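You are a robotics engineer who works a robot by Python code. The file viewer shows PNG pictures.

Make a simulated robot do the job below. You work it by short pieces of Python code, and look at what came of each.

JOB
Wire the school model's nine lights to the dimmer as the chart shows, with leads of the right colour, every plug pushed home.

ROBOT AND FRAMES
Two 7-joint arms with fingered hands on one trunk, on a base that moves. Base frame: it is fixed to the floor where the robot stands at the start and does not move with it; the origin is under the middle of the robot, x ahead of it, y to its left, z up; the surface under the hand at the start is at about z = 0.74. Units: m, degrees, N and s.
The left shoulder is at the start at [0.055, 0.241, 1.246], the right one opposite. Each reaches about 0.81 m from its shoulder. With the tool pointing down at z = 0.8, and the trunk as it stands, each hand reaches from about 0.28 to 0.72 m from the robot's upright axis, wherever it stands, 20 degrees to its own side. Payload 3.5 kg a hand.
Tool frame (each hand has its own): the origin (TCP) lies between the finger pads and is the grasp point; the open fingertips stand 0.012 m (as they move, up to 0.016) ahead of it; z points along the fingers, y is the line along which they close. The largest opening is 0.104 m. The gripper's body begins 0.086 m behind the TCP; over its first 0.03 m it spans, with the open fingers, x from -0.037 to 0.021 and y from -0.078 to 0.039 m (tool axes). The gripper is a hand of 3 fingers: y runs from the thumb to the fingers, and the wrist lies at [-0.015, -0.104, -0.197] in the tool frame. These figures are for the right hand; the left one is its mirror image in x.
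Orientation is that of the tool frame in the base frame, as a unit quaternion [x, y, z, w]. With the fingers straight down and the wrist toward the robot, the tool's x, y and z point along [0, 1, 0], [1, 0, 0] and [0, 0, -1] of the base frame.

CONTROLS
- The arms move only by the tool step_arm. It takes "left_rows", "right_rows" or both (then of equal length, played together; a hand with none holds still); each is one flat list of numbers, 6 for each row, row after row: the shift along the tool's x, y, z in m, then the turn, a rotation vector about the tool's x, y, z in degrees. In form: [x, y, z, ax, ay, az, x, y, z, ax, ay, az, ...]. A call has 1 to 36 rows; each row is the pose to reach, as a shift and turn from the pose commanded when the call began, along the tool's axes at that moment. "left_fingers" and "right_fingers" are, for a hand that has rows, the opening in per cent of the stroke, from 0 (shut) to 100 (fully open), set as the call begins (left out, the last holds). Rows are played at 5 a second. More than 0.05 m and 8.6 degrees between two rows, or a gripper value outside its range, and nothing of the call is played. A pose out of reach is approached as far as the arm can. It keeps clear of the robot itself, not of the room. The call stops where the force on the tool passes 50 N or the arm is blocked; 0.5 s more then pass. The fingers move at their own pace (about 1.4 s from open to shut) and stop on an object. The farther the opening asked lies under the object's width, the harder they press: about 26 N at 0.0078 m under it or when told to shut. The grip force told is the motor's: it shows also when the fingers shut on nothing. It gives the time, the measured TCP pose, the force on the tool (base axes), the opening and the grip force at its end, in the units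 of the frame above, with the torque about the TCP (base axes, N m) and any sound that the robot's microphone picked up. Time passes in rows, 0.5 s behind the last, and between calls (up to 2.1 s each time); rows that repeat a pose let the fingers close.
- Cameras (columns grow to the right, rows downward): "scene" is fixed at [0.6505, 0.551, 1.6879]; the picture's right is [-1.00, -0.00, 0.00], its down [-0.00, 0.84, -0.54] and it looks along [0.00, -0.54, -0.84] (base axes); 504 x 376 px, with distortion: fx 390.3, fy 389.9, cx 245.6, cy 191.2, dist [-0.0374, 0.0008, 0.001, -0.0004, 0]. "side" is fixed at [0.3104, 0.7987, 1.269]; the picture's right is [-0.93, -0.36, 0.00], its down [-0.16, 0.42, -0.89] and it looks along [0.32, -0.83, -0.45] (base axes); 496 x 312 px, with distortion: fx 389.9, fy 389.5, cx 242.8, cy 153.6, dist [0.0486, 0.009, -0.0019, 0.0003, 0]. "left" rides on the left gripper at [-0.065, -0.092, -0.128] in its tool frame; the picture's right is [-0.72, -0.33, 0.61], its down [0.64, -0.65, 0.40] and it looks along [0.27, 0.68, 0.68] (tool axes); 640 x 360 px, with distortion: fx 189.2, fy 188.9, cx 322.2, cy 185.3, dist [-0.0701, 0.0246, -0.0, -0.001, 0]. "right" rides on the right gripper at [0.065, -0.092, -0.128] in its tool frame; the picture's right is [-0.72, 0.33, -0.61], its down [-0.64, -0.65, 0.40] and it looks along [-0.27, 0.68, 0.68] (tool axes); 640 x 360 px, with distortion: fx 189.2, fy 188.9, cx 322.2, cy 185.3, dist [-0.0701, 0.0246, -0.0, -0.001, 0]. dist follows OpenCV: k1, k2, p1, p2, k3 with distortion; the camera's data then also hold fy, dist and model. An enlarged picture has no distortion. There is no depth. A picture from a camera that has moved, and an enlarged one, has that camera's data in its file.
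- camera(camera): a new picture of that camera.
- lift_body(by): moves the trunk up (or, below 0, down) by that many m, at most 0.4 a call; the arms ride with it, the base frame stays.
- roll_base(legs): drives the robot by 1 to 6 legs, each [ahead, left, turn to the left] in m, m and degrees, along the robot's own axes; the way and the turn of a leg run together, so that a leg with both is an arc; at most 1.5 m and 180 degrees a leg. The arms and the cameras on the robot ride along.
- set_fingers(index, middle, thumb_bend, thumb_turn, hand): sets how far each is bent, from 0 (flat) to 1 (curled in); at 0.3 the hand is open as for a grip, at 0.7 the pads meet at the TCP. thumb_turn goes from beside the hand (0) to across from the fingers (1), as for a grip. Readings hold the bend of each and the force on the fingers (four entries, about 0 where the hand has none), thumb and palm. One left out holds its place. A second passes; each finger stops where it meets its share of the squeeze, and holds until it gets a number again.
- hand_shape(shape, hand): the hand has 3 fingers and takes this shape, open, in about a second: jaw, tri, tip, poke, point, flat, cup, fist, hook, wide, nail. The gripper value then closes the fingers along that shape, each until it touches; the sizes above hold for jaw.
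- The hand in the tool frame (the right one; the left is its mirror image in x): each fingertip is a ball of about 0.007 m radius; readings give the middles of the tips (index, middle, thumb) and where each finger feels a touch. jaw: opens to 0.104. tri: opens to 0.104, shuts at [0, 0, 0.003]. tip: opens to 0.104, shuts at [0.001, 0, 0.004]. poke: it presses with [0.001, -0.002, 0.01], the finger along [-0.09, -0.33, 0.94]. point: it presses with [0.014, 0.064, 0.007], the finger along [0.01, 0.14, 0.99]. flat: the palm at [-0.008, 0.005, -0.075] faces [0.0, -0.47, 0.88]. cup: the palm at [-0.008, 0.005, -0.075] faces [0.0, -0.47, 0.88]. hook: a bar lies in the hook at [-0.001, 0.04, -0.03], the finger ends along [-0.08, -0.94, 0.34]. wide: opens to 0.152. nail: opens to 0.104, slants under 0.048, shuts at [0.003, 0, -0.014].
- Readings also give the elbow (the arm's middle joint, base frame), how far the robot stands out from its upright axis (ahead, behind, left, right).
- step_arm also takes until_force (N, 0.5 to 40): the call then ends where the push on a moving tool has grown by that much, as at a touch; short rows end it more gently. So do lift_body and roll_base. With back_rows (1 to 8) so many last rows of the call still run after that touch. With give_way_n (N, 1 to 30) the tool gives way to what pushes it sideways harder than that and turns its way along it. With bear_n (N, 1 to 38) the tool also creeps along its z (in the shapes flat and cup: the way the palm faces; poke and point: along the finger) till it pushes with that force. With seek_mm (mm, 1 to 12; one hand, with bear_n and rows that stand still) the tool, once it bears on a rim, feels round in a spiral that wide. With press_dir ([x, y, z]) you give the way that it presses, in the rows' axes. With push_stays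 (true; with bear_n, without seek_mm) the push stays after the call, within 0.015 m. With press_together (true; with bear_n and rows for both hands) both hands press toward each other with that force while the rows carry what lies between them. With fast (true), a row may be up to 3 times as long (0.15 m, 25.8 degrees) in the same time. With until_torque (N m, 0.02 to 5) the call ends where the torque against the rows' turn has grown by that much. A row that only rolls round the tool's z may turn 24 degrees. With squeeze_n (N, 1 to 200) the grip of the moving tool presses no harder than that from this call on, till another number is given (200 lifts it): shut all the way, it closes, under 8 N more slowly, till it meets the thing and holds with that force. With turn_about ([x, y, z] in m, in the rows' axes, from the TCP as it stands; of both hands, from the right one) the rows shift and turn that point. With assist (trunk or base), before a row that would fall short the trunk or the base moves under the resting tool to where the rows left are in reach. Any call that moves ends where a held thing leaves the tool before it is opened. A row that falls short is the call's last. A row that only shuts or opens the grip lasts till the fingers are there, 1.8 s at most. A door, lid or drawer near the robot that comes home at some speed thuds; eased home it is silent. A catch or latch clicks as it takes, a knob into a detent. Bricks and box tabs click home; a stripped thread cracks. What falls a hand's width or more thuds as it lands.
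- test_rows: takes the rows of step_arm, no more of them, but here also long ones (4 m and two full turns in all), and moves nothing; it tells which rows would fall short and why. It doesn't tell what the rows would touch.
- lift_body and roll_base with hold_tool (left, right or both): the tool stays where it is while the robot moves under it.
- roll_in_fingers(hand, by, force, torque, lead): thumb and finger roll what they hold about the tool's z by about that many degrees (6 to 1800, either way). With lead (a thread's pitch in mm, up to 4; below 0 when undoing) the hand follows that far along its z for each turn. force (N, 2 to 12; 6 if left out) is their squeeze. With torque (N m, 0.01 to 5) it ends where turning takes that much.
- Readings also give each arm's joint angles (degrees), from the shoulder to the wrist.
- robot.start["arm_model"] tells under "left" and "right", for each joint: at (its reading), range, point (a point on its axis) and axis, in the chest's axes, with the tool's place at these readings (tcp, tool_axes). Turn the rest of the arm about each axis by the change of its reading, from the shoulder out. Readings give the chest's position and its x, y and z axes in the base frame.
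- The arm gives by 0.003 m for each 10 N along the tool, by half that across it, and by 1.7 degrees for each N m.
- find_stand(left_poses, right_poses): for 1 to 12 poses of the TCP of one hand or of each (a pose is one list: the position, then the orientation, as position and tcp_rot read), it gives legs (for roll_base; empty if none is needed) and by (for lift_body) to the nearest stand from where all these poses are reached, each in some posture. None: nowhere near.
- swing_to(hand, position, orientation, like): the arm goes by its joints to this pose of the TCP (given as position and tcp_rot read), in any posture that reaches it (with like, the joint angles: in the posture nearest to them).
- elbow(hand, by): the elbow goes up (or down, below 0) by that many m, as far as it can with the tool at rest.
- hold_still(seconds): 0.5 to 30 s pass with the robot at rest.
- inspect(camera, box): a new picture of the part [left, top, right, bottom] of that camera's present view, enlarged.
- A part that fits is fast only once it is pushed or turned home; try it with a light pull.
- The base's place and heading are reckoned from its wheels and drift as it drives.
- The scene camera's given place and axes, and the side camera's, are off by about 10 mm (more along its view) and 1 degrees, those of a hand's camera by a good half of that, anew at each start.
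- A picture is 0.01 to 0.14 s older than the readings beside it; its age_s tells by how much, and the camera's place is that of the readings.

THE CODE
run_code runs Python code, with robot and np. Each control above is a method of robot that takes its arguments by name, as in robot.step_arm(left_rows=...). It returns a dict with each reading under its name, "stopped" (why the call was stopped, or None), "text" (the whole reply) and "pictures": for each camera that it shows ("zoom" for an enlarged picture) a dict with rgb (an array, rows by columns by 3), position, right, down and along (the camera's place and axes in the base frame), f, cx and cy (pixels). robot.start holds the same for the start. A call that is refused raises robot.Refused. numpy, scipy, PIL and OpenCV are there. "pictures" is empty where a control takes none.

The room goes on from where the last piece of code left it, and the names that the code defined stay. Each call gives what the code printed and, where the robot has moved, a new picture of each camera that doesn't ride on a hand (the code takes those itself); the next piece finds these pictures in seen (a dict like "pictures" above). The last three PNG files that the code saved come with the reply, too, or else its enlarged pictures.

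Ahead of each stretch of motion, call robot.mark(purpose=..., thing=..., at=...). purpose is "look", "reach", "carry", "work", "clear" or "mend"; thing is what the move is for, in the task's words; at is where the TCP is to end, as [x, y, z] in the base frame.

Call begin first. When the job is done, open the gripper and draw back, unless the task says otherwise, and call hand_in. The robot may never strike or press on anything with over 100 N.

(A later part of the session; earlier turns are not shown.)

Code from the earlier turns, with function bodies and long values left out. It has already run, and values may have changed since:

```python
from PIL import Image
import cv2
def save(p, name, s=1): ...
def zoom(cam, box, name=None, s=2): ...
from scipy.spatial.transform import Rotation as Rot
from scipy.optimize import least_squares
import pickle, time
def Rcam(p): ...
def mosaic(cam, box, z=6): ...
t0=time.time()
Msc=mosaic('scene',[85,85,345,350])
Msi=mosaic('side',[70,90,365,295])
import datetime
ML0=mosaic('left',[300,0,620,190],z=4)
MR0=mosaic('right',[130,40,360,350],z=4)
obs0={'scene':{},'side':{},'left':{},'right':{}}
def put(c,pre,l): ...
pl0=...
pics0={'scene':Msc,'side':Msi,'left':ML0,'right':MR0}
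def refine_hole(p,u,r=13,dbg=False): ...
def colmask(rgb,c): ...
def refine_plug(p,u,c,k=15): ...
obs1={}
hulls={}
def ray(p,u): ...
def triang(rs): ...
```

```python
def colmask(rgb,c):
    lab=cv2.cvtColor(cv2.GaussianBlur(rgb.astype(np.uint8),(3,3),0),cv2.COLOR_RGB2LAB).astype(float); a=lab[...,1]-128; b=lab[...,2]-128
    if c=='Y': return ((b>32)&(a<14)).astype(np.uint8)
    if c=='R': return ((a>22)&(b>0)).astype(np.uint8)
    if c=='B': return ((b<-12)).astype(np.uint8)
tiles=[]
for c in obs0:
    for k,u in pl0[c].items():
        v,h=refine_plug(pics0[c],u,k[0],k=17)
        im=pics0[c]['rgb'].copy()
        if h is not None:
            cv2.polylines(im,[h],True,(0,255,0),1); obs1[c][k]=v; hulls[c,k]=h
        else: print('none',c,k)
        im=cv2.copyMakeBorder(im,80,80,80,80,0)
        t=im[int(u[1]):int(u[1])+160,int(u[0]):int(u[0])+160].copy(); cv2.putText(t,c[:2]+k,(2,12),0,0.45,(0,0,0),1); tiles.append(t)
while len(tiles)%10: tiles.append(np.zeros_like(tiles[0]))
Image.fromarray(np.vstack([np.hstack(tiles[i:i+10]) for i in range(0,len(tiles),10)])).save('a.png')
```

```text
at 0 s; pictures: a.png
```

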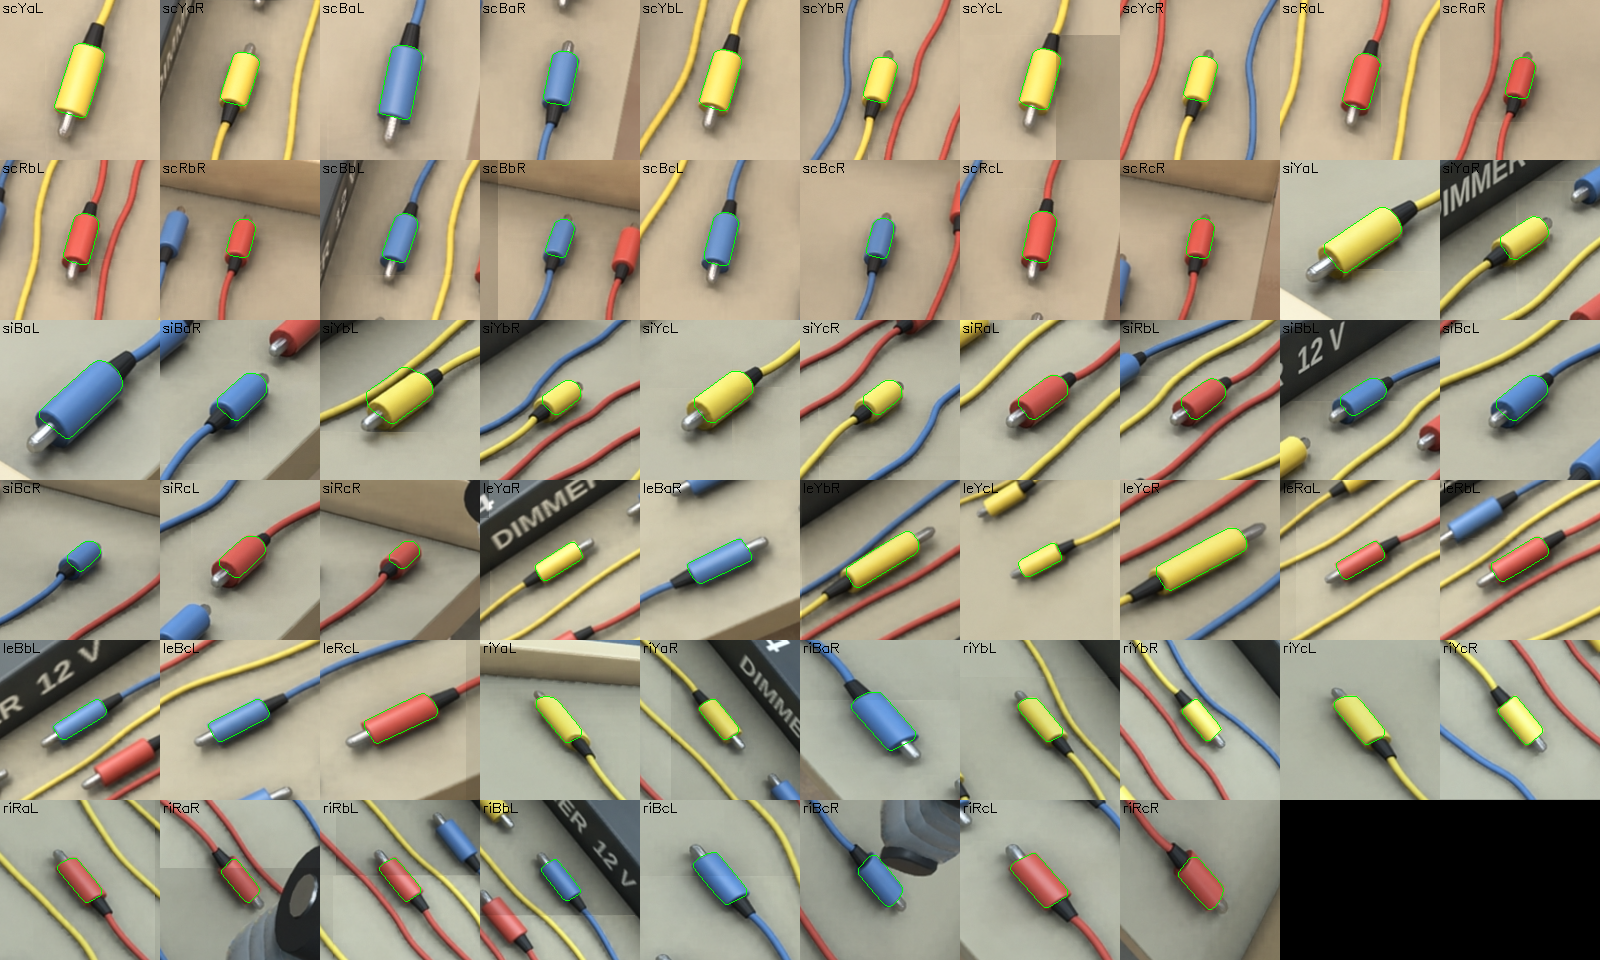

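```python
for c in obs0:
    for k,u in pl0[c].items():
        if c=='side' or np.hypot(*(obs1[c][k]-u))>4: obs1[c][k]=np.array(u,float)
        else: obs1[c][k]=(obs1[c][k]+u)/2
plugs=list(pl0['scene'].keys())
cams=['scene','side','left','right']
def proj(pos,R,p,X):
    v=(np.atleast_2d(X)-pos)@R
    return np.c_[p['f']*v[:,0]/v[:,2]+p['cx'],p['f']*v[:,1]/v[:,2]+p['cy']]
def grid(g):
    x,y,z,a,pitch,dx,dy,dz,pm=g
    e=np.array([np.cos(a),np.sin(a),0]); l=np.array([-np.sin(a),np.cos(a),0])
    P={}
    for i in range(9):
        P['D%d'%(i+1)]=np.array([x,y,z])-l*(i-4)*pitch
        P['M%d'%(i+1)]=np.array([x,y,z+dz])-l*(i-4)*pm+e*dx+l*dy
    return P
def unpack(x):
    C={c:(pics0[c]['position']+x[6*i:6*i+3],Rot.from_rotvec(x[6*i+3:6*i+6]).as_matrix()@Rcam(pics0[c])) for i,c in enumerate(cams)}
    P=grid(x[24:33])
    for j,k in enumerate(plugs): P[k]=np.r_[x[34+2*j:36+2*j],x[33]]
    return C,P
def res(x):
    C,P=unpack(x); r=[]
    for i,c in enumerate(cams):
        for k,u in obs1[c].items():
            r+=list((proj(*C[c],pics0[c],P[k])[0]-u)/(0.6 if len(k)==2 else 1.5))
        s=1 if i<2 else 0.5
        r+=list(x[6*i:6*i+3]/(0.008*s))+list(x[6*i+3:6*i+6]/np.radians(0.8*s))
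    return np.array(r)
x0=np.r_[np.zeros(24),0.715,-0.09,0.777,-0.27,0.056,0.098,0,0,0.056,0.74,np.concatenate([(lambda d:(Msc['position']+d*(0.74-Msc['position'][2])/d[2])[:2])(ray(Msc,obs1['scene'][k])) for k in plugs])]
sol=least_squares(res,x0,loss='soft_l1'); C0,P0=unpack(sol.x)
print(np.sqrt(np.mean(sol.fun**2))); print(sol.x[:24].reshape(4,6)); print(sol.x[24:34],np.degrees(sol.x[27]))
cov=np.linalg.inv(sol.jac.T@sol.jac); print(np.sqrt(np.diag(cov))[:34])
a=sol.x[27]; E=np.array([np.cos(a),np.sin(a),0]); Lv=np.array([-np.sin(a),np.cos(a),0])
for k in P0: print(k,P0[k], 'table frame',np.array([(P0[k]-P0['D5'])@E,(P0[k]-P0['D5'])@Lv]))
```

```text
0.3926883672690778
[[ 0.0085 -0.0014 -0.0036 -0.0049 -0.001   0.0091]
 [ 0.0081  0.0001  0.0033  0.0012  0.0094  0.0089]
 [-0.0024  0.0001 -0.0004  0.0002 -0.0042  0.0007]
 [-0.0008  0.0003  0.0005  0.0021  0.0006  0.0016]]
[ 0.7267 -0.0941  0.7702 -0.2524  0.0572  0.0993 -0.0001 -0.0002  0.0572  0.7369] -14.4632464538586
[0.0051 0.0045 0.005  0.002  0.0033 0.0044 0.0047 0.0058 0.0031 0.0012 0.0028 0.0045 0.0031 0.0026 0.0028 0.0013 0.0033 0.0044 0.0031 0.0032 0.0027 0.0018
 0.0035 0.0044 0.0044 0.0035 0.0044 0.0044 0.0004 0.0008 0.0002 0.0003 0.0004 0.0045]
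D1 [0.7838 0.1273 0.7702] table frame [-0.      0.2287]
M1 [0.8799 0.1024 0.7701] table frame [0.0993 0.2286]
D2 [0.7695 0.072  0.7702] table frame [0.     0.1715]
M2 [0.8656 0.0471 0.7701] table frame [0.0993 0.1714]
D3 [0.7552 0.0166 0.7702] table frame [-0.      0.1143]
M3 [ 0.8513 -0.0083  0.7701] table frame [0.0993 0.1142]
D4 [ 0.741  -0.0388  0.7702] table frame [0.     0.0572]
M4 [ 0.837  -0.0637  0.7701] table frame [0.0993 0.057 ]
D5 [ 0.7267 -0.0941  0.7702] table frame [0. 0.]
M5 [ 0.8228 -0.119   0.7701] table frame [ 0.0993 -0.0001]
D6 [ 0.7124 -0.1495  0.7702] table frame [-0.     -0.0572]
M6 [ 0.8085 -0.1744  0.7701] table frame [ 0.0993 -0.0573]
D7 [ 0.6981 -0.2048  0.7702] table frame [ 0.     -0.1143]
M7 [ 0.7942 -0.2298  0.7701] table frame [ 0.0993 -0.1145]
D8 [ 0.6838 -0.2602  0.7702] table frame [-0.     -0.1715]
M8 [ 0.7799 -0.2851  0.7701] table frame [ 0.0993 -0.1717]
D9 [ 0.6696 -0.3155  0.7702] table frame [ 0.     -0.2287]
M9 [ 0.7656 -0.3405  0.7701] table frame [ 0.0993 -0.2288]
YaL [0.746  0.2863 0.7369] table frame [-0.0763  0.3732]
YaR [ 0.662  -0.0409  0.7369] table frame [-0.0759  0.0354]
BaL [0.5781 0.3288 0.7369] table frame [-0.2495  0.3724]
BaR [0.4938 0.0028 0.7369] table frame [-0.2497  0.0356]
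YbL [0.6726 0.1006 0.7369] table frame [-0.101  0.175]
YbR [ 0.588  -0.2271  0.7369] table frame [-0.1011 -0.1634]
YcL [0.6086 0.1065 0.7369] table frame [-0.1645  0.1648]
YcR [ 0.5171 -0.2194  0.7369] table frame [-0.1716 -0.1736]
RaL [0.6081 0.0014 0.7369] table frame [-0.1386  0.0629]
RaR [ 0.521  -0.3251  0.7369] table frame [-0.1414 -0.275 ]
RbL [ 0.6015 -0.099   0.7369] table frame [-0.1199 -0.036 ]
RbR [ 0.5178 -0.4262  0.7369] table frame [-0.1193 -0.3737]
BbL [ 0.6476 -0.1074  0.7369] table frame [-0.0732 -0.0326]
BbR [ 0.5558 -0.4321  0.7369] table frame [-0.0811 -0.3699]
BcL [ 0.5372 -0.0298  0.7369] table frame [-0.1995  0.015 ]
BcR [ 0.4491 -0.3554  0.7369] table frame [-0.2035 -0.3223]
RcL [ 0.4845 -0.0602  0.7369] table frame [-0.243  -0.0276]
RcR [ 0.3994 -0.3869  0.7369] table frame [-0.2438 -0.3652]
at 0 s; pictures: none, as the robot has not moved
```

```python
def cpic(c):
    q=dict(pics0[c]); q['position']=C0[c][0]; R=C0[c][1]; q['right'],q['down'],q['along']=R[:,0],R[:,1],R[:,2]; return q
CP={c:cpic(c) for c in cams}
O5=P0['D5'].copy()
def uv(X): return np.array([(X-O5)@E,(X-O5)@Lv,X[2]])
def tri2(**kw):
    return triang([(CP[c]['position'],ray(CP[c],u)) for c,u in kw.items()])
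def onz(p,u,z):
    d=ray(p,u); return p['position']+d*(z-p['position'][2])/d[2]
for n,kw in dict(dimFL=dict(scene=(822,1126),side=(616,699)),dimBL=dict(scene=(668,1088),side=(500,646)),dimFR=dict(scene=(1131,212),side=(1342,253)),dimFLbot=dict(scene=(826,1161),side=(624,784)),
   modFL=dict(scene=(583,1067),side=(437,616)),modFLbot=dict(scene=(594,1102),side=(443,695)),modBL=dict(scene=(97,940),side=(103,461)),modFR=dict(scene=(943,175),side=(1183,207)),
   hallFL=dict(scene=(417,958),side=(338,473)),hallFtop=dict(scene=(446,878),side=(381,443)),poolFL=dict(scene=(567,592),side=(637,291)),poolFtop=dict(scene=(581,514),side=(669,234)),
   cafeFL=dict(scene=(667,199),side=(895,116)),gymFL=dict(scene=(397,802),side=(393,369)),lamp1=dict(scene=(633,271),side=(849,157)),lamp2=dict(scene=(487,433),side=(653,208)),artFL=dict(scene=(531,398),side=(708,248)),
   ).items():
    print(n,uv(tri2(**kw)))
for n,u in dict(edge1=(1310,1640),edge2=(1595,165),wallRbot=(1590,163),wallRbot2=(900,50)).items(): print(n,uv(onz(CP['scene'],u,0.7305)))
print('wallR top',uv(tri2(scene=(1607,112),right=(800,1340))), uv(onz(CP['scene'],(1607,112),0.77)),uv(onz(CP['scene'],(1606,100),0.77)))
print('wallL', uv(tri2(scene=(1303,1655),side=(835,1275))))
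for n,u in dict(tip=(1239,1593),front=(1243,1566),rear=(1258,1494),relief=(1264,1474),s1=(1232,1530),s2=(1269,1535)).items(): print(n,uv(onz(CP['scene'],u,0.7369)))
for n,u in dict(tip=(732,682),front=(749,674),rear=(820,642),relief=(844,631)).items(): print(n,uv(onz(CP['left'],u,0.7369)))
zoom('side',[290,0,400,150],'a.png',3); zoom('scene',[335,165,445,235],'b.png'); zoom('scene',[290,10,400,95],'c.png')
```

```text
dimFL [-0.0432  0.2699  0.7716]
dimBL [0.0246 0.2687 0.7682]
dimFR [-0.0412 -0.2703  0.768 ]
dimFLbot [-0.0418  0.2695  0.7314]
modFL [0.0624 0.2688 0.7679]
modFLbot [0.0641 0.2694 0.7297]
modBL [0.2901 0.2682 0.7652]
modFR [ 0.0632 -0.2692  0.7696]
hallFL [0.1359 0.2538 0.8027]
hallFtop [0.1413 0.2207 0.8031]
poolFL [0.1367 0.0771 0.8226]
poolFtop [0.1391 0.0492 0.8422]
cafeFL [ 0.1718 -0.1519  0.8352]
gymFL [0.1675 0.1955 0.8191]
lamp1 [ 0.1772 -0.1165  0.8203]
lamp2 [ 0.207  -0.0008  0.8213]
artFL [ 0.2163 -0.0516  0.7812]
edge1 [-0.2805  0.4042  0.7305]
edge2 [-0.2789 -0.4108  0.7305]
wallRbot [-0.276  -0.4116  0.7305]
wallRbot2 [ 0.1289 -0.3979  0.7305]
wallR top [-0.2749 -0.3423  0.8311] [-0.2776 -0.4111  0.77  ] [-0.2758 -0.4204  0.77  ]
wallL [-0.2781  0.4135  0.7468]
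tip [-0.2504  0.396   0.7369]
front [-0.2497  0.3859  0.7369]
rear [-0.2496  0.3579  0.7369]
relief [-0.2503  0.3497  0.7369]
s1 [-0.2427  0.3739  0.7369]
s2 [-0.257   0.3719  0.7369]
tip [-0.243  -0.0046  0.7369]
front [-0.2431 -0.0121  0.7369]
rear [-0.2441 -0.0415  0.7369]
relief [-0.2443 -0.051   0.7369]
at 0 s; pictures: a.png, b.png, c.png
```

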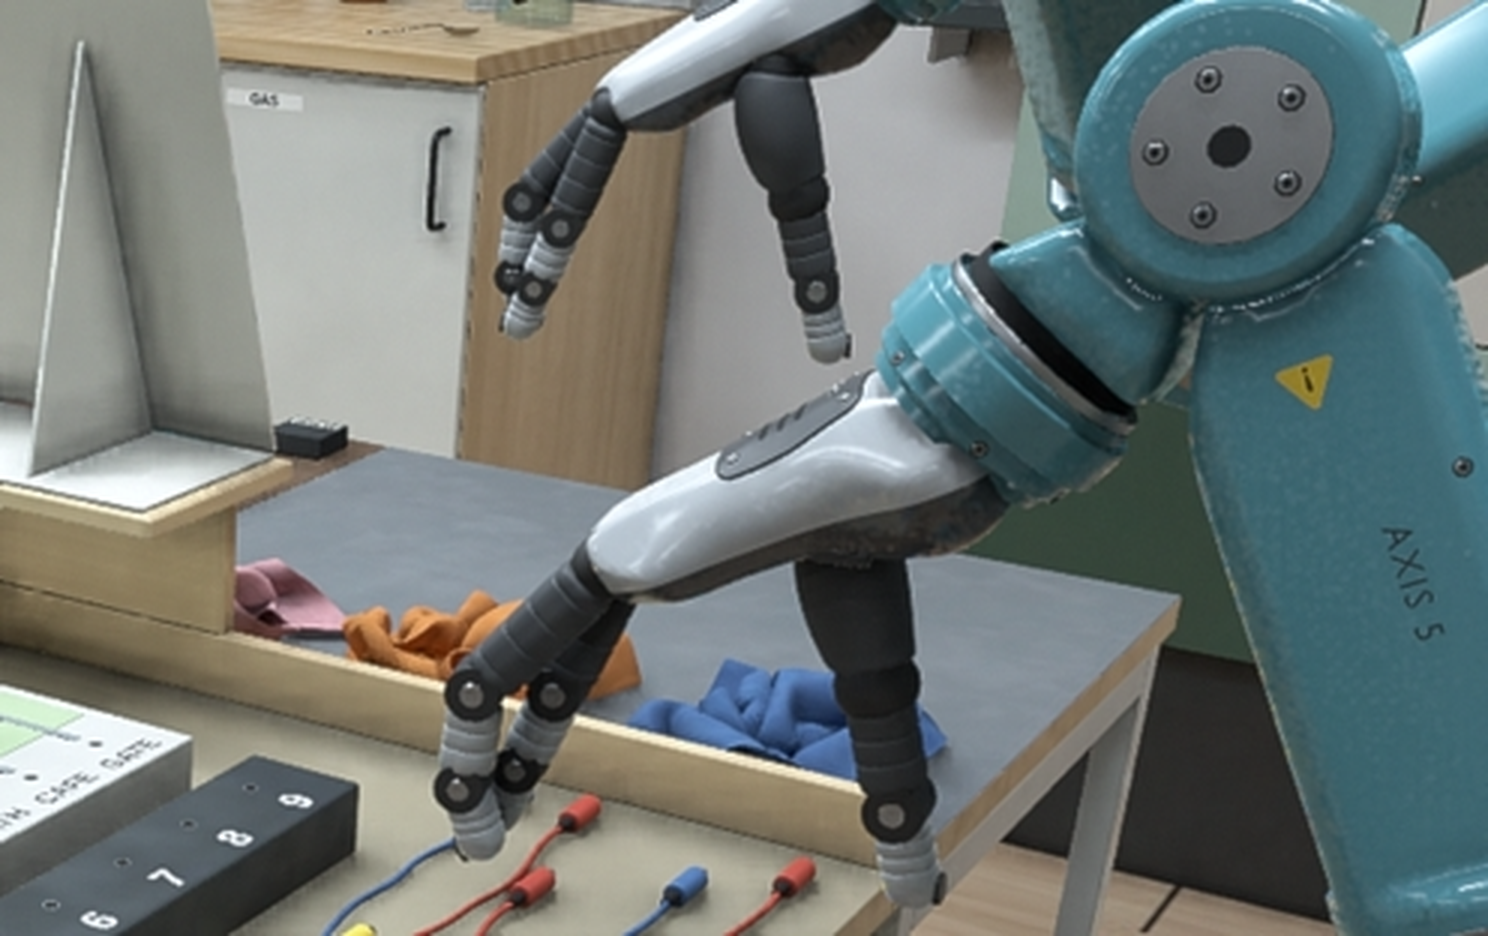

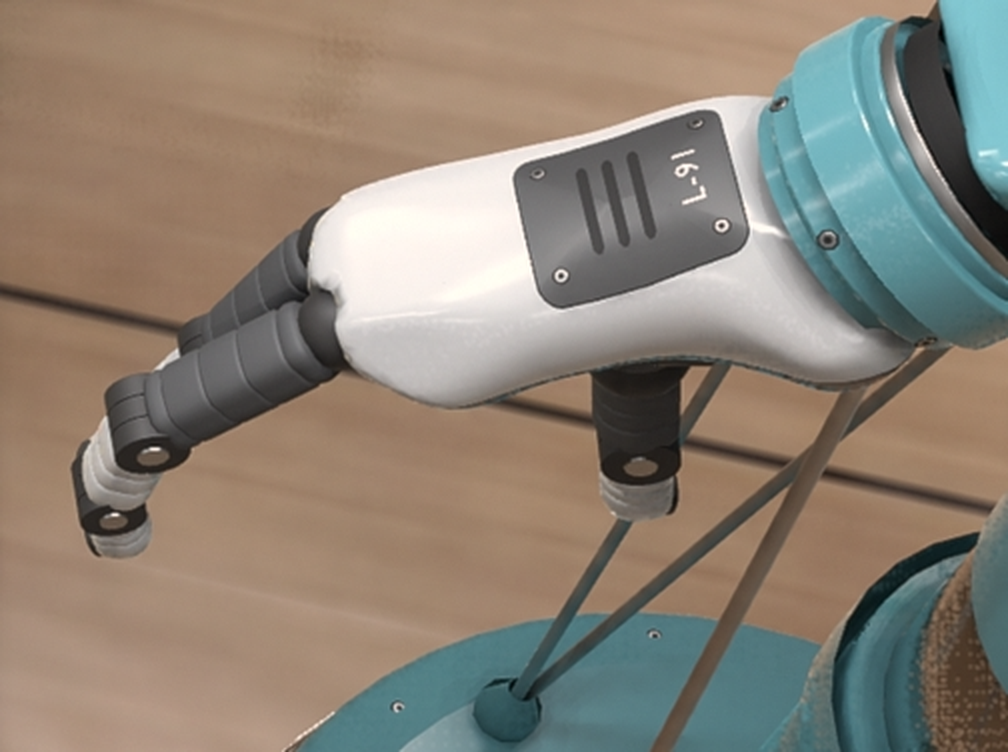

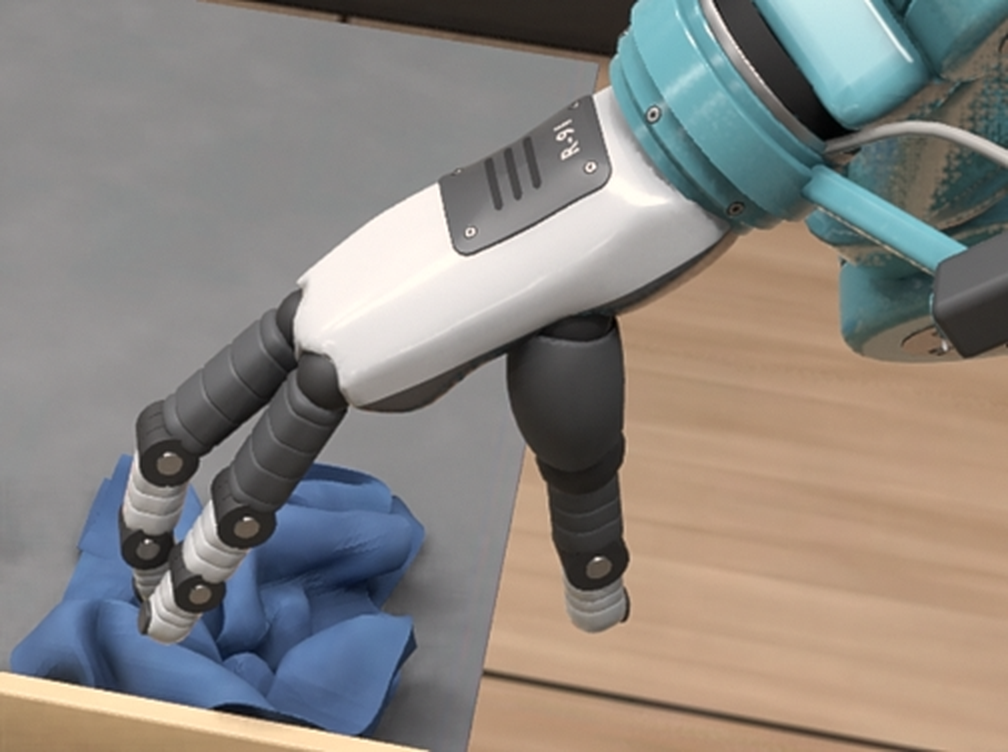

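```python
AM=robot.start['arm_model']
def fk(side,q,full=False):
    m=AM[side]; R=np.eye(3); t=np.zeros(3); pts=[];axs=[]
    for i in range(7):
        a=np.array(m['axis'][i]); a=a/np.linalg.norm(a); p=np.array(m['point'][i])
        pts.append(R@p+t); axs.append(R@a)
        Ri=Rot.from_rotvec(a*np.radians(q[i]-m['at'][i])).as_matrix()
        t=R@(p-Ri@p)+t; R=R@Ri
    P=R@np.array(m['tcp'])+t; T=R@Rot.from_matrix(np.array(m['tool_axes']).T).as_matrix()
    return (P,T,np.array(pts),np.array(axs)) if full else (P,T)
def ik(side,p,R,chest,q0=None,it=80):
    cp,cR=chest; pc=cR.T@(p-cp); Rc=cR.T@R
    rg=np.array(AM[side]['range']); q=np.array(q0 if q0 is not None else [35,35,-25,90,20,-50,20],float); qn=q.copy()
    for k in range(it):
        P,T,pts,axs=fk(side,q,True)
        e=np.r_[pc-P,0.2*Rot.from_matrix(Rc@T.T).as_rotvec()]
        if np.linalg.norm(e)<2e-4: break
        J=np.vstack([np.cross(axs,P-pts).T,0.2*axs.T])
        dq=J.T@np.linalg.solve(J@J.T+1e-4*np.eye(6),e)
        dq=np.degrees(dq); dq*=min(1,15/np.abs(dq).max())
        q=np.clip(q+dq,rg[:,0]+1,rg[:,1]-1)
    return q,np.linalg.norm(e),(cR@pts.T).T+cp
Z=np.array([0,0,1.])
def W(u,v,z): return np.r_[(O5+E*u+Lv*v)[:2],z]
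def R_pick(side,pin,th,roll=0):
    # pin: horizontal unit vector of the plug's pin; right hand: pin = -c x + s z ; left: +c x + s z
    sg=-1 if side=='right' else 1
    c,s=np.cos(np.radians(th)),np.sin(np.radians(th))
    z=s*pin-c*Z; x=sg*(c*pin+s*Z); R=np.array([x,np.cross(z,x),z]).T
    return Rot.from_rotvec(pin*np.radians(roll)).as_matrix()@R
def R_ins(side,psi,th):
    sg=-1 if side=='right' else 1
    h=np.cos(np.radians(psi))*E+np.sin(np.radians(psi))*Lv
    c,s=np.cos(np.radians(th)),np.sin(np.radians(th))
    z=c*h-s*Z; x=sg*(-c*Z-s*h); return np.array([x,np.cross(z,x),z]).T
def chest_at(u,v,yaw,dz):
    Rz=Rot.from_euler('z',np.arctan2(E[1],E[0])+np.radians(yaw)).as_matrix()
    return W(u,v,0)+Rz@np.array([0.032,0,1.248+dz]), Rz@np.array(robot.start['chest axes']).T
leads=['Ya','Ba','Yb','Yc','Ra','Bc','Rb','Rc','Bb']
def evalstand(u,v,dz,th=40):
    ch=chest_at(u,v,0,dz); out=[]
    for l in leads:
        s=''
        for side,k,pin in (('left',l+'L',Lv),('right',l+'R',-Lv)):
            q,e,pts=ik(side,P0[k],R_pick(side,pin,th),ch); s+=' %s e%.3f el%3.0f w%4.0f'%(k,e,q[3],q[5])
        print(s)
    for i in (1,5,9):
        s=''
        for side,k,psi in (('left','D%d'%i,-35),('right','M%d'%i,75)):
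            q,e,pts=ik(side,P0[k]+[0,0,0.018],R_ins(side,psi,th),ch); s+=' %s e%.3f el%3.0f w%4.0f'%(k,e,q[3],q[5])
        print(s)
print(uv(np.zeros(3)))
evalstand(-0.57,0,-0.05); print(); evalstand(-0.6,0,-0.15)
```

```text
[-0.7271 -0.0904  0.    ]
 YaL e0.000 el 90 w -72 YaR e0.165 el 19 w -83
 BaL e0.000 el120 w -79 BaR e0.000 el 66 w-104
 YbL e0.000 el 84 w -89 YbR e0.000 el 83 w -90
 YcL e0.000 el 95 w -95 YcR e0.000 el 98 w -95
 RaL e0.000 el 73 w -96 RaR e0.000 el101 w -86
 BcL e0.000 el 73 w-101 BcR e0.000 el114 w -85
 RbL e0.061 el 35 w -91 RbR e0.000 el 99 w -75
 RcL e0.000 el 67 w-103 RcR e0.000 el119 w -80
 BbL e0.161 el 19 w -82 BbR e0.000 el 91 w -73
 D1 e0.000 el 94 w -39 M1 e0.207 el 16 w  -3
 D5 e0.000 el 74 w -43 M5 e0.000 el 36 w -21
 D9 e0.332 el  3 w -54 M9 e0.000 el 36 w -36

 YaL e0.000 el100 w -85 YaR e0.057 el 35 w -94
 BaL e0.000 el135 w -95 BaR e0.005 el 81 w-114
 YbL e0.000 el 95 w-103 YbR e0.000 el 93 w-103
 YcL e0.000 el107 w-111 YcR e0.000 el109 w-111
 RaL e0.000 el 85 w-109 RaR e0.000 el113 w-101
 BcL e0.000 el 86 w-114 BcR e0.000 el126 w-100
 RbL e0.012 el 53 w-104 RbR e0.000 el110 w -88
 RcL e0.000 el 82 w-114 RcR e0.000 el134 w -96
 BbL e0.054 el 35 w -94 BbR e0.000 el101 w -85
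 D1 e0.000 el103 w -58 M1 e0.164 el 21 w -22
 D5 e0.000 el 85 w -58 M5 e0.000 el 49 w -38
 D9 e0.264 el 33 w -76 M9 e0.000 el 48 w -46
at 0 s; pictures: none, as the robot has not moved
```

```python
pa=zoom('scene',[300,130,504,376],'a.png',2); pb=zoom('side',[280,100,496,312],'b.png',3); pc=zoom('right',[0,60,300,360],'c.png',2)
for p in (pa,pb,pc): print(p['f'],p['cx'],p['cy'])
```

```text
582.6 104.0 93.4
575.6 121.8 78.9
215.3 514.6 150.0
at 0 s; pictures: a.png, b.png, c.png
```

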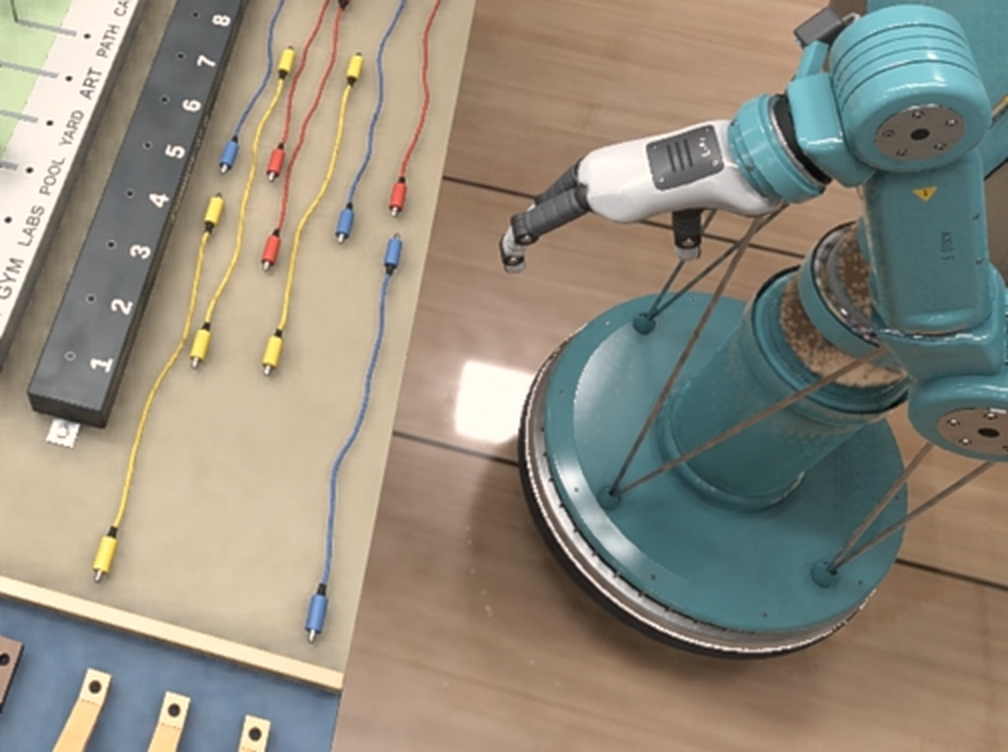

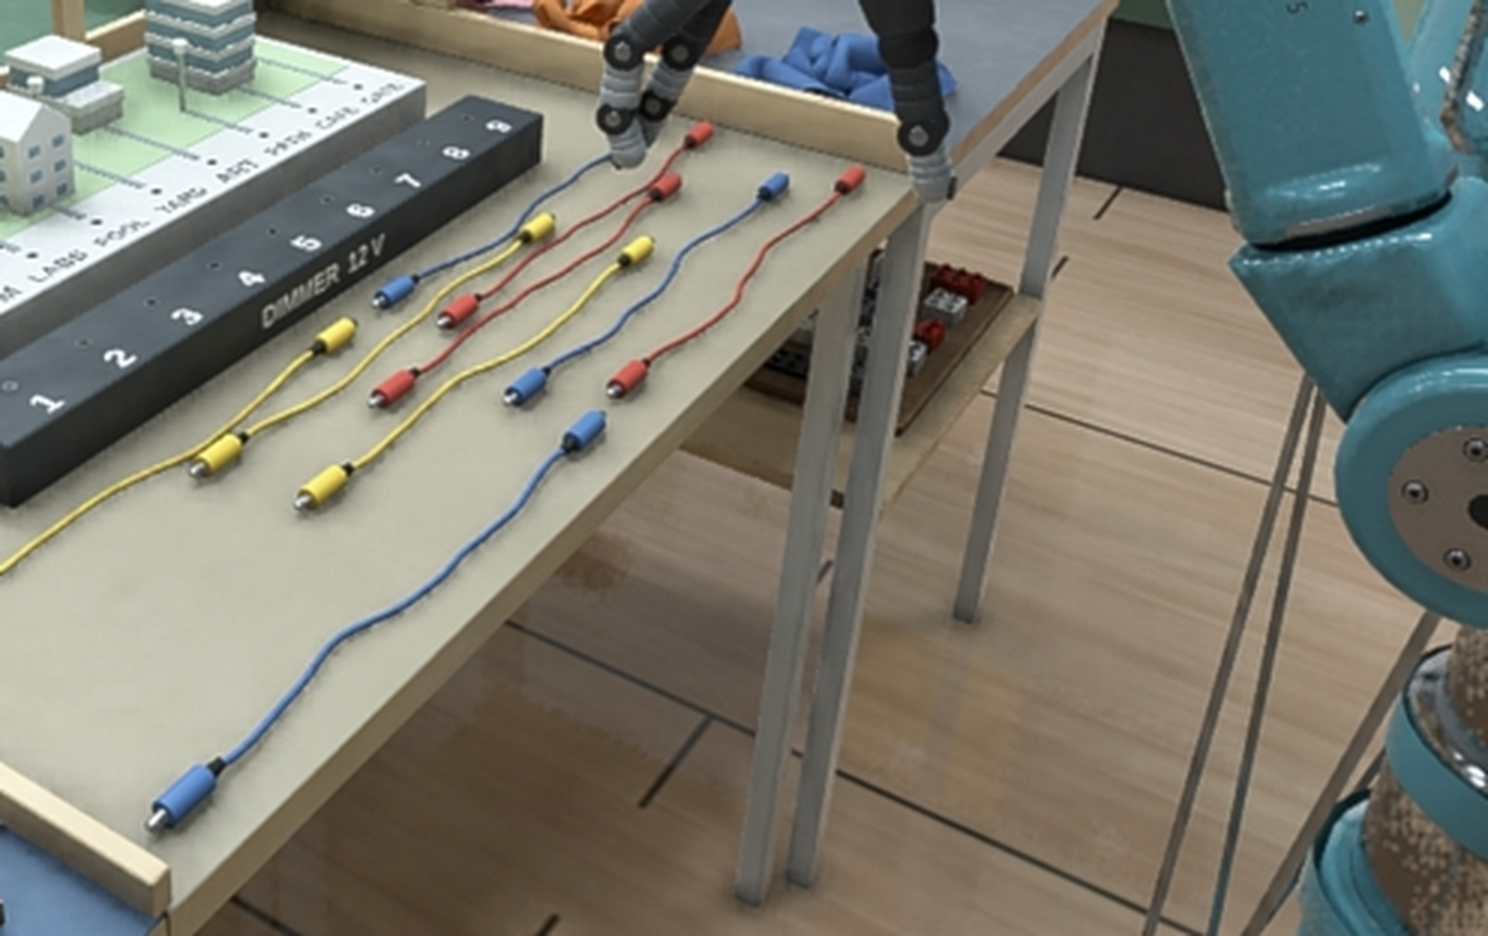

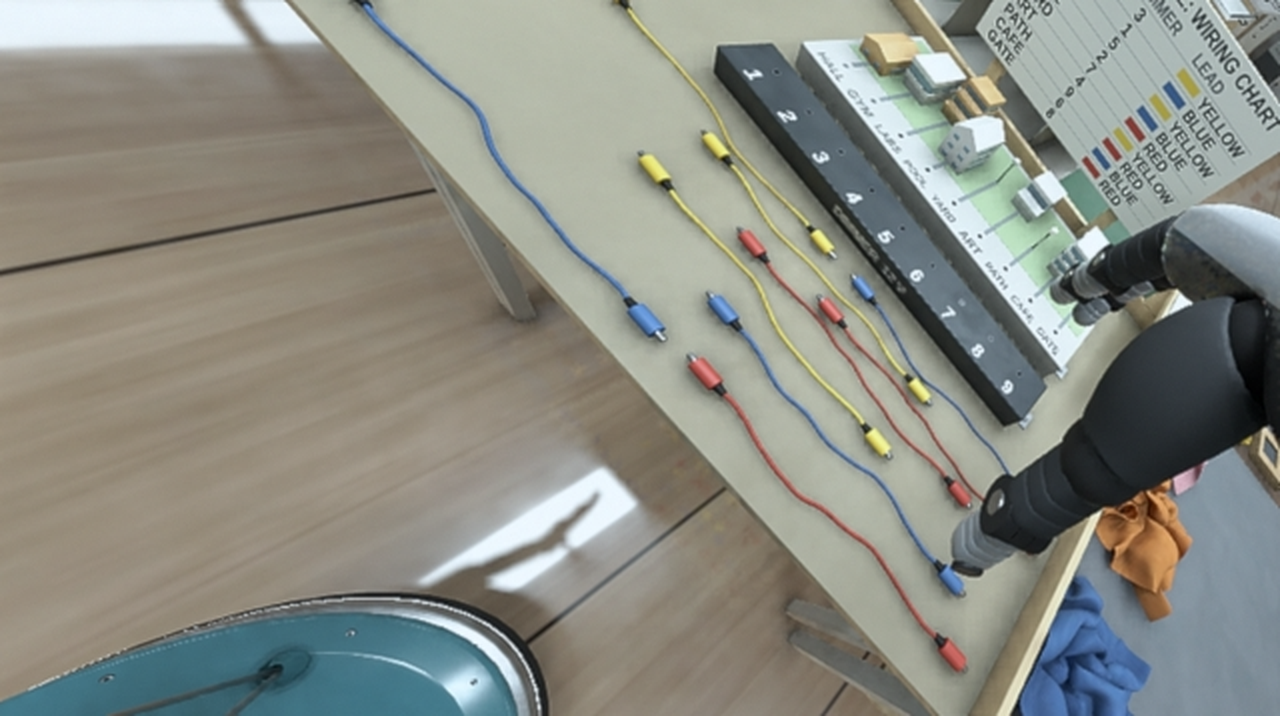

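```python
ST=robot.start
def pose(side,r=None):
    r=r or ST
    return np.array(r[side+'_position'],float),Rot.from_quat(r[side+'_tcp_rot']).as_matrix()
def rows_from(p0,R0,poses):
    out=[]
    for p,R in poses:
        out+=list(R0.T@(p-p0))+list(np.degrees(Rot.from_matrix(R0.T@R).as_rotvec()))
    return [float(x) for x in out]
def emul(p,R,u,v,dz,yaw=0):
    # pose as seen from stand (u,v), put into the present base pose
    Rz=Rot.from_euler('z',np.arctan2(E[1],E[0])+np.radians(yaw)).as_matrix()
    bx,by,bh=ST['robot x, y, heading']; Rb=Rot.from_euler('z',bh,degrees=True).as_matrix()
    return Rb@Rz.T@(p-W(u,v,dz))+[bx,by,0], Rb@Rz.T@R
def tst(side,poses,u,v,dz):
    ps=[emul(p,R,u,v,dz) for p,R in poses]
    r=robot.test_rows(**{side+'_rows':rows_from(*pose(side),ps)})
    return r
th=40
for u,v,dz in [(-0.56,0.19,-0.08)]:
  for l,M,D in (('Ya','M1','D3'),('Ba','M2','D1')):
    r=tst('right',[(P0[l+'R']+[0,0,0.08],R_pick('right',-Lv,th)),(P0[l+'R'],R_pick('right',-Lv,th)),(P0[l+'R']+Lv*0.08+[0,0,0.08],R_ins('right',80,th)),(P0[M]+[0,0,0.08],R_ins('right',75,th)),(P0[M]+[0,0,0.018],R_ins('right',75,th))],u,v,dz); print(l,'R',r['text'])
    r=tst('left',[(P0[l+'L']+[0,0,0.08],R_pick('left',Lv,th)),(P0[l+'L'],R_pick('left',Lv,th)),(P0[l+'L']-Lv*0.08+[0,0,0.08],R_ins('left',-70,th)),(P0[D]+[0,0,0.08],R_ins('left',-40,th)),(P0[D]+[0,0,0.018],R_ins('left',-40,th))],u,v,dz); print(l,'L',r['text'])
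print(r.keys())
```

```text
Ya R every row is in reach
right fingertips at the last pose, as now bent (base frame): [[0.719, 0.031, 0.87], [0.717, 0.021, 0.856], [0.605, 0.056, 0.866]]
Ya L left hand would fall short: row 4 (row 4: the arm would meet the robot's body; short by 0.071 m and 11.0 degrees; another posture of the arm reaches the last pose; with assist the robot looks for a place from which the rows are in reach)
left fingertips at the last pose, as now bent (base frame): [[0.605, -0.035, 0.871], [0.597, -0.027, 0.857], [0.526, -0.122, 0.867]]
Ba R right hand would fall short: row 1 (row 1: the arm would meet the robot's body; short by 0.015 m and 3.0 degrees; another posture of the arm reaches the last pose; with assist the robot looks for a place from which the rows are in reach)
right fingertips at the last pose, as now bent (base frame): [[0.719, -0.026, 0.87], [0.717, -0.037, 0.856], [0.605, -0.001, 0.866]]
Ba L left hand would fall short: row 1 (row 1: the arm would meet the robot's body; short by 0.006 m and 2.0 degrees; another posture of the arm reaches the last pose; with assist the robot looks for a place from which the rows are in reach)
left fingertips at the last pose, as now bent (base frame): [[0.604, 0.08, 0.871], [0.597, 0.087, 0.857], [0.526, -0.007, 0.867]]
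dict_keys(['stopped', 'text', 'left hand would fall short', 'left fingertips at the last pose, as now bent (base frame)', 'pictures'])
at 0 s; pictures: scene, side
```

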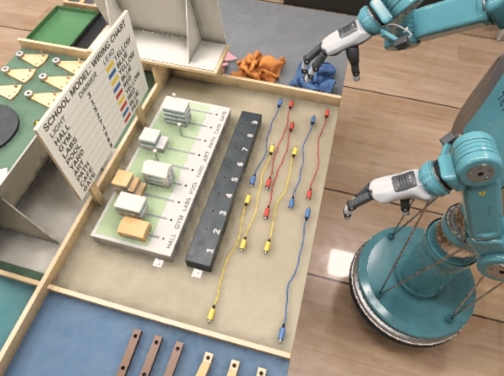

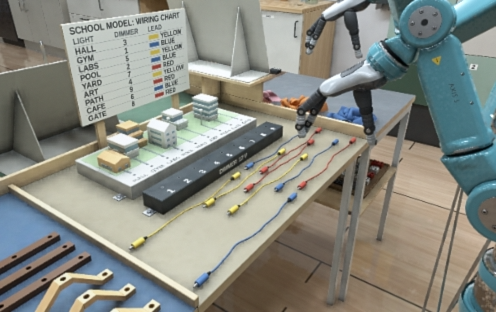

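```python
def tst2(seq,u,v,dz):
    kw={}
    for i,side in enumerate(('left','right')):
        kw[side+'_rows']=rows_from(*pose(side),[emul(*s[i],u,v,dz) for s in seq])
    r=robot.test_rows(**kw)
    return ' | '.join(l for l in r['text'].split('\n') if 'fingertips' not in l).replace('with assist the robot looks for a place from which the rows are in reach','')
def up(z): return np.array([0,0,z])
def seq_for(l,kl,kr,th,psl=-45,psr=75):
    pL,pR=P0[l+'L'],P0[l+'R']
    Lw=(pL+up(0.10)+Lv*0.02,R_pick('left',Lv,0)); Rh=(pR+Lv*0.06+up(0.06),R_ins('right',90,th))
    return [(Lw,(pR+up(0.05),R_pick('right',-Lv,th))),
            (Lw,(pR,R_pick('right',-Lv,th))),
            (Lw,(pR+Lv*0.04+up(0.05),R_pick('right',-Lv,0))),
            ((pL+up(0.05),R_pick('left',Lv,th)),Rh),
            ((pL,R_pick('left',Lv,th)),Rh),
            ((pL-Lv*0.04+up(0.06),R_pick('left',Lv,0)),Rh),
            ((P0[kl]+up(0.07),R_ins('left',psl,th)),(P0[kr]+up(0.07),R_ins('right',psr,th))),
            ((P0[kl]+up(0.018),R_ins('left',psl,th)),(P0[kr]+up(0.018),R_ins('right',psr,th)))]
for u,v,dz in [(-0.58,0.19,0),(-0.58,0.19,-0.06),(-0.6,0.19,-0.1),(-0.62,0.19,-0.12),(-0.56,0.19,0)]:
    print(u,v,dz)
    print('  Ba',tst2(seq_for('Ba','D1','M2',40),u,v,dz))
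    print('  Ya',tst2(seq_for('Ya','M1','D3',40,-80,45),u,v,dz))
```

```text
-0.58 0.19 0
  Ba right hand would fall short: row 8 (row 8: the arm is stretched; short by 0.032 m and 0.0 degrees; the last pose is in reach with the trunk moved by -0.1 m; )
  Ya left hand would fall short: row 8 (row 8: the arm is stretched; short by 0.042 m and 0.0 degrees; the last pose is in reach with the trunk moved by -0.1 m; )
-0.58 0.19 -0.06
  Ba left hand would fall short: row 1, 2, 3 (row 1: joint 4 at its end (1 is at the shoulder); short by 0.059 m and 0.0 degrees; another posture of the arm reaches the last pose; )
  Ya every row is in reach
-0.6 0.19 -0.1
  Ba left hand would fall short: row 1, 2, 3, 4 (row 1: joint 4 at its end (1 is at the shoulder); short by 0.042 m and 0.0 degrees; another posture of the arm reaches the last pose; )
  Ya every row is in reach
-0.62 0.19 -0.12
  Ba every row is in reach
  Ya every row is in reach
-0.56 0.19 0
  Ba every row is in reach
  Ya left hand would fall short: row 8 (row 8: the arm is stretched; short by 0.01 m and 0.0 degrees; the last pose is in reach with the trunk moved by -0.1 m; )
at 0 s; pictures: scene, side
```

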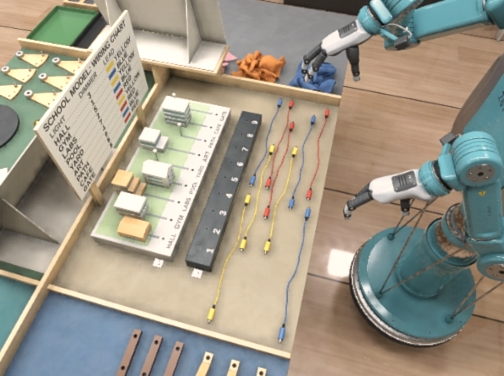

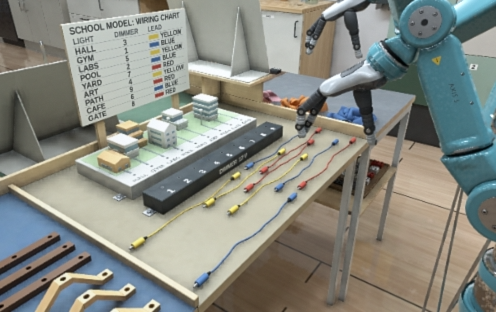

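```python
for u,v,dz in [(-0.55,0.18,0),(-0.55,0.18,-0.03),(-0.56,0.18,-0.03),(-0.58,0.18,-0.08)]:
    print(u,v,dz)
    print('  Ba',tst2(seq_for('Ba','D1','M2',40),u,v,dz))
    print('  Ya',tst2(seq_for('Ya','M1','D3',40,-80,45),u,v,dz))
    for l,kl,kr,vv in (('Yb','D3','M3',0.04),('Bc','D2','M4',-0.04),('Ra','D5','M5',-0.06),('Yc','D4','M6',-0.04),('Rb','D7','M7',-0.19),('Bb','D6','M8',-0.19),('Rc','D8','M9',-0.19)):
        print('  ',l,tst2(seq_for(l,kl,kr,40)[0:],u,vv,dz))
```

```text
-0.55 0.18 0
  Ba every row is in reach
  Ya every row is in reach
   Yb right hand would fall short: row 8 (row 8: the arm is stretched; short by 0.031 m and 0.0 degrees; the last pose is in reach with the trunk moved by -0.1 m; )
   Bc right hand would fall short: row 8 (row 8: the arm is stretched; short by 0.042 m and 0.0 degrees; the last pose is in reach with the trunk moved by -0.1 m; )
   Ra right hand would fall short: row 8 (row 8: the arm is stretched; short by 0.022 m and 0.0 degrees; the last pose is in reach with the trunk moved by -0.1 m; )
   Yc every row is in reach
   Rb right hand would fall short: row 8 (row 8: the arm is stretched; short by 0.031 m and 0.0 degrees; the last pose is in reach with the trunk moved by -0.1 m; )
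   Bb every row is in reach
   Rc every row is in reach
-0.55 0.18 -0.03
  Ba left hand would fall short: row 1, 2, 3 (row 1: joint 4 at its end (1 is at the shoulder); short by 0.108 m and 0.0 degrees; another posture of the arm reaches the last pose; )
  Ya every row is in reach
   Yb every row is in reach
   Bc right hand would fall short: row 8 (row 8: the arm is stretched; short by 0.01 m and 0.0 degrees; the last pose is in reach with the trunk moved by -0.1 m; )
   Ra every row is in reach
   Yc every row is in reach
   Rb every row is in reach
   Bb every row is in reach
   Rc every row is in reach
-0.56 0.18 -0.03
  Ba left hand would fall short: row 1 (row 1: joint 4 at its end (1 is at the shoulder); short by 0.087 m and 0.0 degrees; another posture of the arm reaches the last pose; )
  Ya every row is in reach
   Yb right hand would fall short: row 8 (row 8: the arm is stretched; short by 0.016 m and 0.0 degrees; the last pose is in reach with the trunk moved by -0.1 m; )
   Bc right hand would fall short: row 8 (row 8: the arm is stretched; short by 0.027 m and 0.0 degrees; the last pose is in reach with the trunk moved by -0.1 m; )
   Ra right hand would fall short: row 8 (row 8: the arm is stretched; short by 0.007 m and 0.0 degrees; the last pose is in reach with the trunk moved by -0.1 m; )
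   Yc every row is in reach
   Rb right hand would fall short: row 8 (row 8: the arm is stretched; short by 0.016 m and 0.0 degrees; the last pose is in reach with the trunk moved by -0.1 m; )
   Bb every row is in reach
   Rc every row is in reach
-0.58 0.18 -0.08
  Ba left hand would fall short: row 1, 2, 3, 4 (row 1: joint 4 at its end (1 is at the shoulder); short by 0.074 m and 0.0 degrees; another posture of the arm reaches the last pose; )
  Ya every row is in reach
   Yb every row is in reach
   Bc right hand would fall short: row 8 (row 8: the arm is stretched; short by 0.013 m and 0.0 degrees; the last pose is in reach with the trunk moved by -0.1 m; )
   Ra every row is in reach
   Yc every row is in reach
   Rb every row is in reach
   Bb every row is in reach
   Rc left hand would fall short: row 1, 2, 3 (row 1: joint 4 at its end (1 is at the shoulder); short by 0.038 m and 0.0 degrees; another posture of the arm reaches the last pose; )
at 0 s; pictures: scene, side
```

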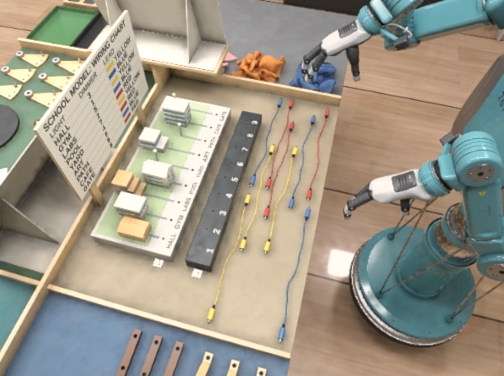

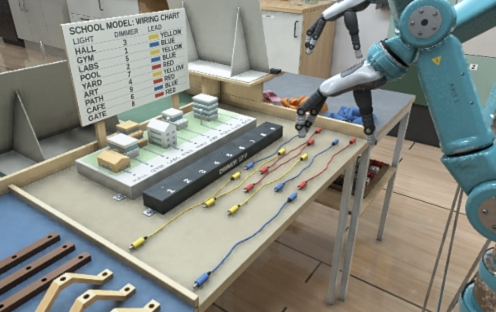

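```python
def upd(r,show=True):
    global ST
    ST=r
    if show:
        s='t=%.1f stop=%s'%(r['t'],r['stopped'])
        for sd in ('left','right'):
            s+='\n %s uvz=%s F=%s w=%.4f g=%.1f'%(sd,uv(pose(sd)[0]),r[sd+'_ft_force'],r[sd+'_width'],r[sd+'_gripper_force'])
        print(s)
    return r
def leg_to(u,v):
    bx,by,bh=ST['robot x, y, heading']; tgt=W(u,v,0); dth=np.arctan2(E[1],E[0])-np.radians(bh)
    d=Rot.from_euler('z',-np.radians(bh)-dth/2).as_matrix()@(tgt-[bx,by,0])/np.sinc(dth/2/np.pi)
    return [float(d[0]),float(d[1]),float(np.degrees(dth))]
lg=leg_to(-0.56,0.18); print(lg)
robot.mark(purpose='reach',thing='blue lead for GYM',at=[float(x) for x in P0['BaR']])
r=upd(robot.roll_base(legs=[lg])); print(r['robot x, y, heading'], uv(np.r_[r['robot x, y, heading'][:2],0]))
r=upd(robot.lift_body(by=-0.05))
r=upd(robot.hand_shape(shape='tip',hand='right'),False); r=upd(robot.hand_shape(shape='tip',hand='left')); print(r['text'])
```

```text
[0.19807013750077385, 0.24775135316020255, -14.5632464538586]
t=2.2 stop=None
 left uvz=[-0.1811  0.3107  0.9847] F=[-0.4, -0.3, -0.5] w=0.1036 g=0.0
 right uvz=[-0.1102 -0.0132  1.0551] F=[-1.5, -0.1, 0.4] w=0.1035 g=0.2
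[0.2223, 0.2149, -14.2] [-0.5656  0.1732  0.    ]
t=3.6 stop=None
 left uvz=[-0.1808  0.3116  0.9346] F=[0.2, 0.9, 0.0] w=0.1036 g=0.0
 right uvz=[-0.1113 -0.0124  1.0044] F=[-0.2, -0.3, 0.5] w=0.1035 g=0.1
t=5.7 stop=None
 left uvz=[-0.181   0.3117  0.9345] F=[0.9, 0.8, -0.5] w=0.1033 g=0.1
 right uvz=[-0.1114 -0.0125  1.0042] F=[-0.1, -0.4, 0.3] w=0.0979 g=0.1
t: 5.7
left_position: [0.6293, 0.2529, 0.9345]
left_tcp_rot: [0.79, 0.613, 0.0, 0.0]
left_ft_force: [0.9, 0.8, -0.5]
left_wrist_torque: [0.03, 0.0, -0.02]
left_width: 0.1033
left_gripper_force: 0.1
left_shape: tip
left_bend: [0.31, 0.9, 0.3, 0.97]
left_finger forces: [0.1, 0.0, 0.0, 0.1, 0.0, 0.0]
left_fingertips: [[-0.0009, 0.0574, 0.0038], [0.0088, -0.0036, -0.0436], [0.0006, -0.0591, 0.0021]]
left_joint angles: [14.5, -4.3, -21.6, 142.7, -15.7, -114.8, 10.4]
left_elbow: [0.401, 0.3819, 0.9041]
right_position: [0.6157, -0.0784, 1.0042]
right_tcp_rot: [0.79, 0.613, 0.0, 0.0]
right_ft_force: [-0.1, -0.4, 0.3]
right_wrist_torque: [0.04, -0.04, -0.02]
right_width: 0.0979
right_gripper_force: 0.1
right_shape: tip
right_bend: [0.31, 0.93, 0.3, 0.97]
right_finger forces: [0.1, 0.0, 0.0, 0.0, 0.0, 0.0]
right_fingertips: [[-0.0004, 0.0583, 0.0019], [-0.0094, -0.0042, -0.0473], [-0.0003, -0.0585, 0.0027]]
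right_joint angles: [47.9, 31.4, -29.9, 132.6, 32.0, -115.0, 47.2]
right_elbow: [0.3762, -0.2214, 1.0101]
trunk travel left (down, up): [-0.292, 0.462]
robot x, y, heading: [0.2228, 0.2153, -14.3]
stands out: [0.523, 0.24, 0.297, 0.458]
chest position: [0.2688, 0.2038, 1.2006]
chest axes: [[0.9603, -0.2457, -0.1323], [0.2479, 0.9688, 0.0], [0.1281, -0.0328, 0.9912]]
at 6 s; pictures: scene, side
```

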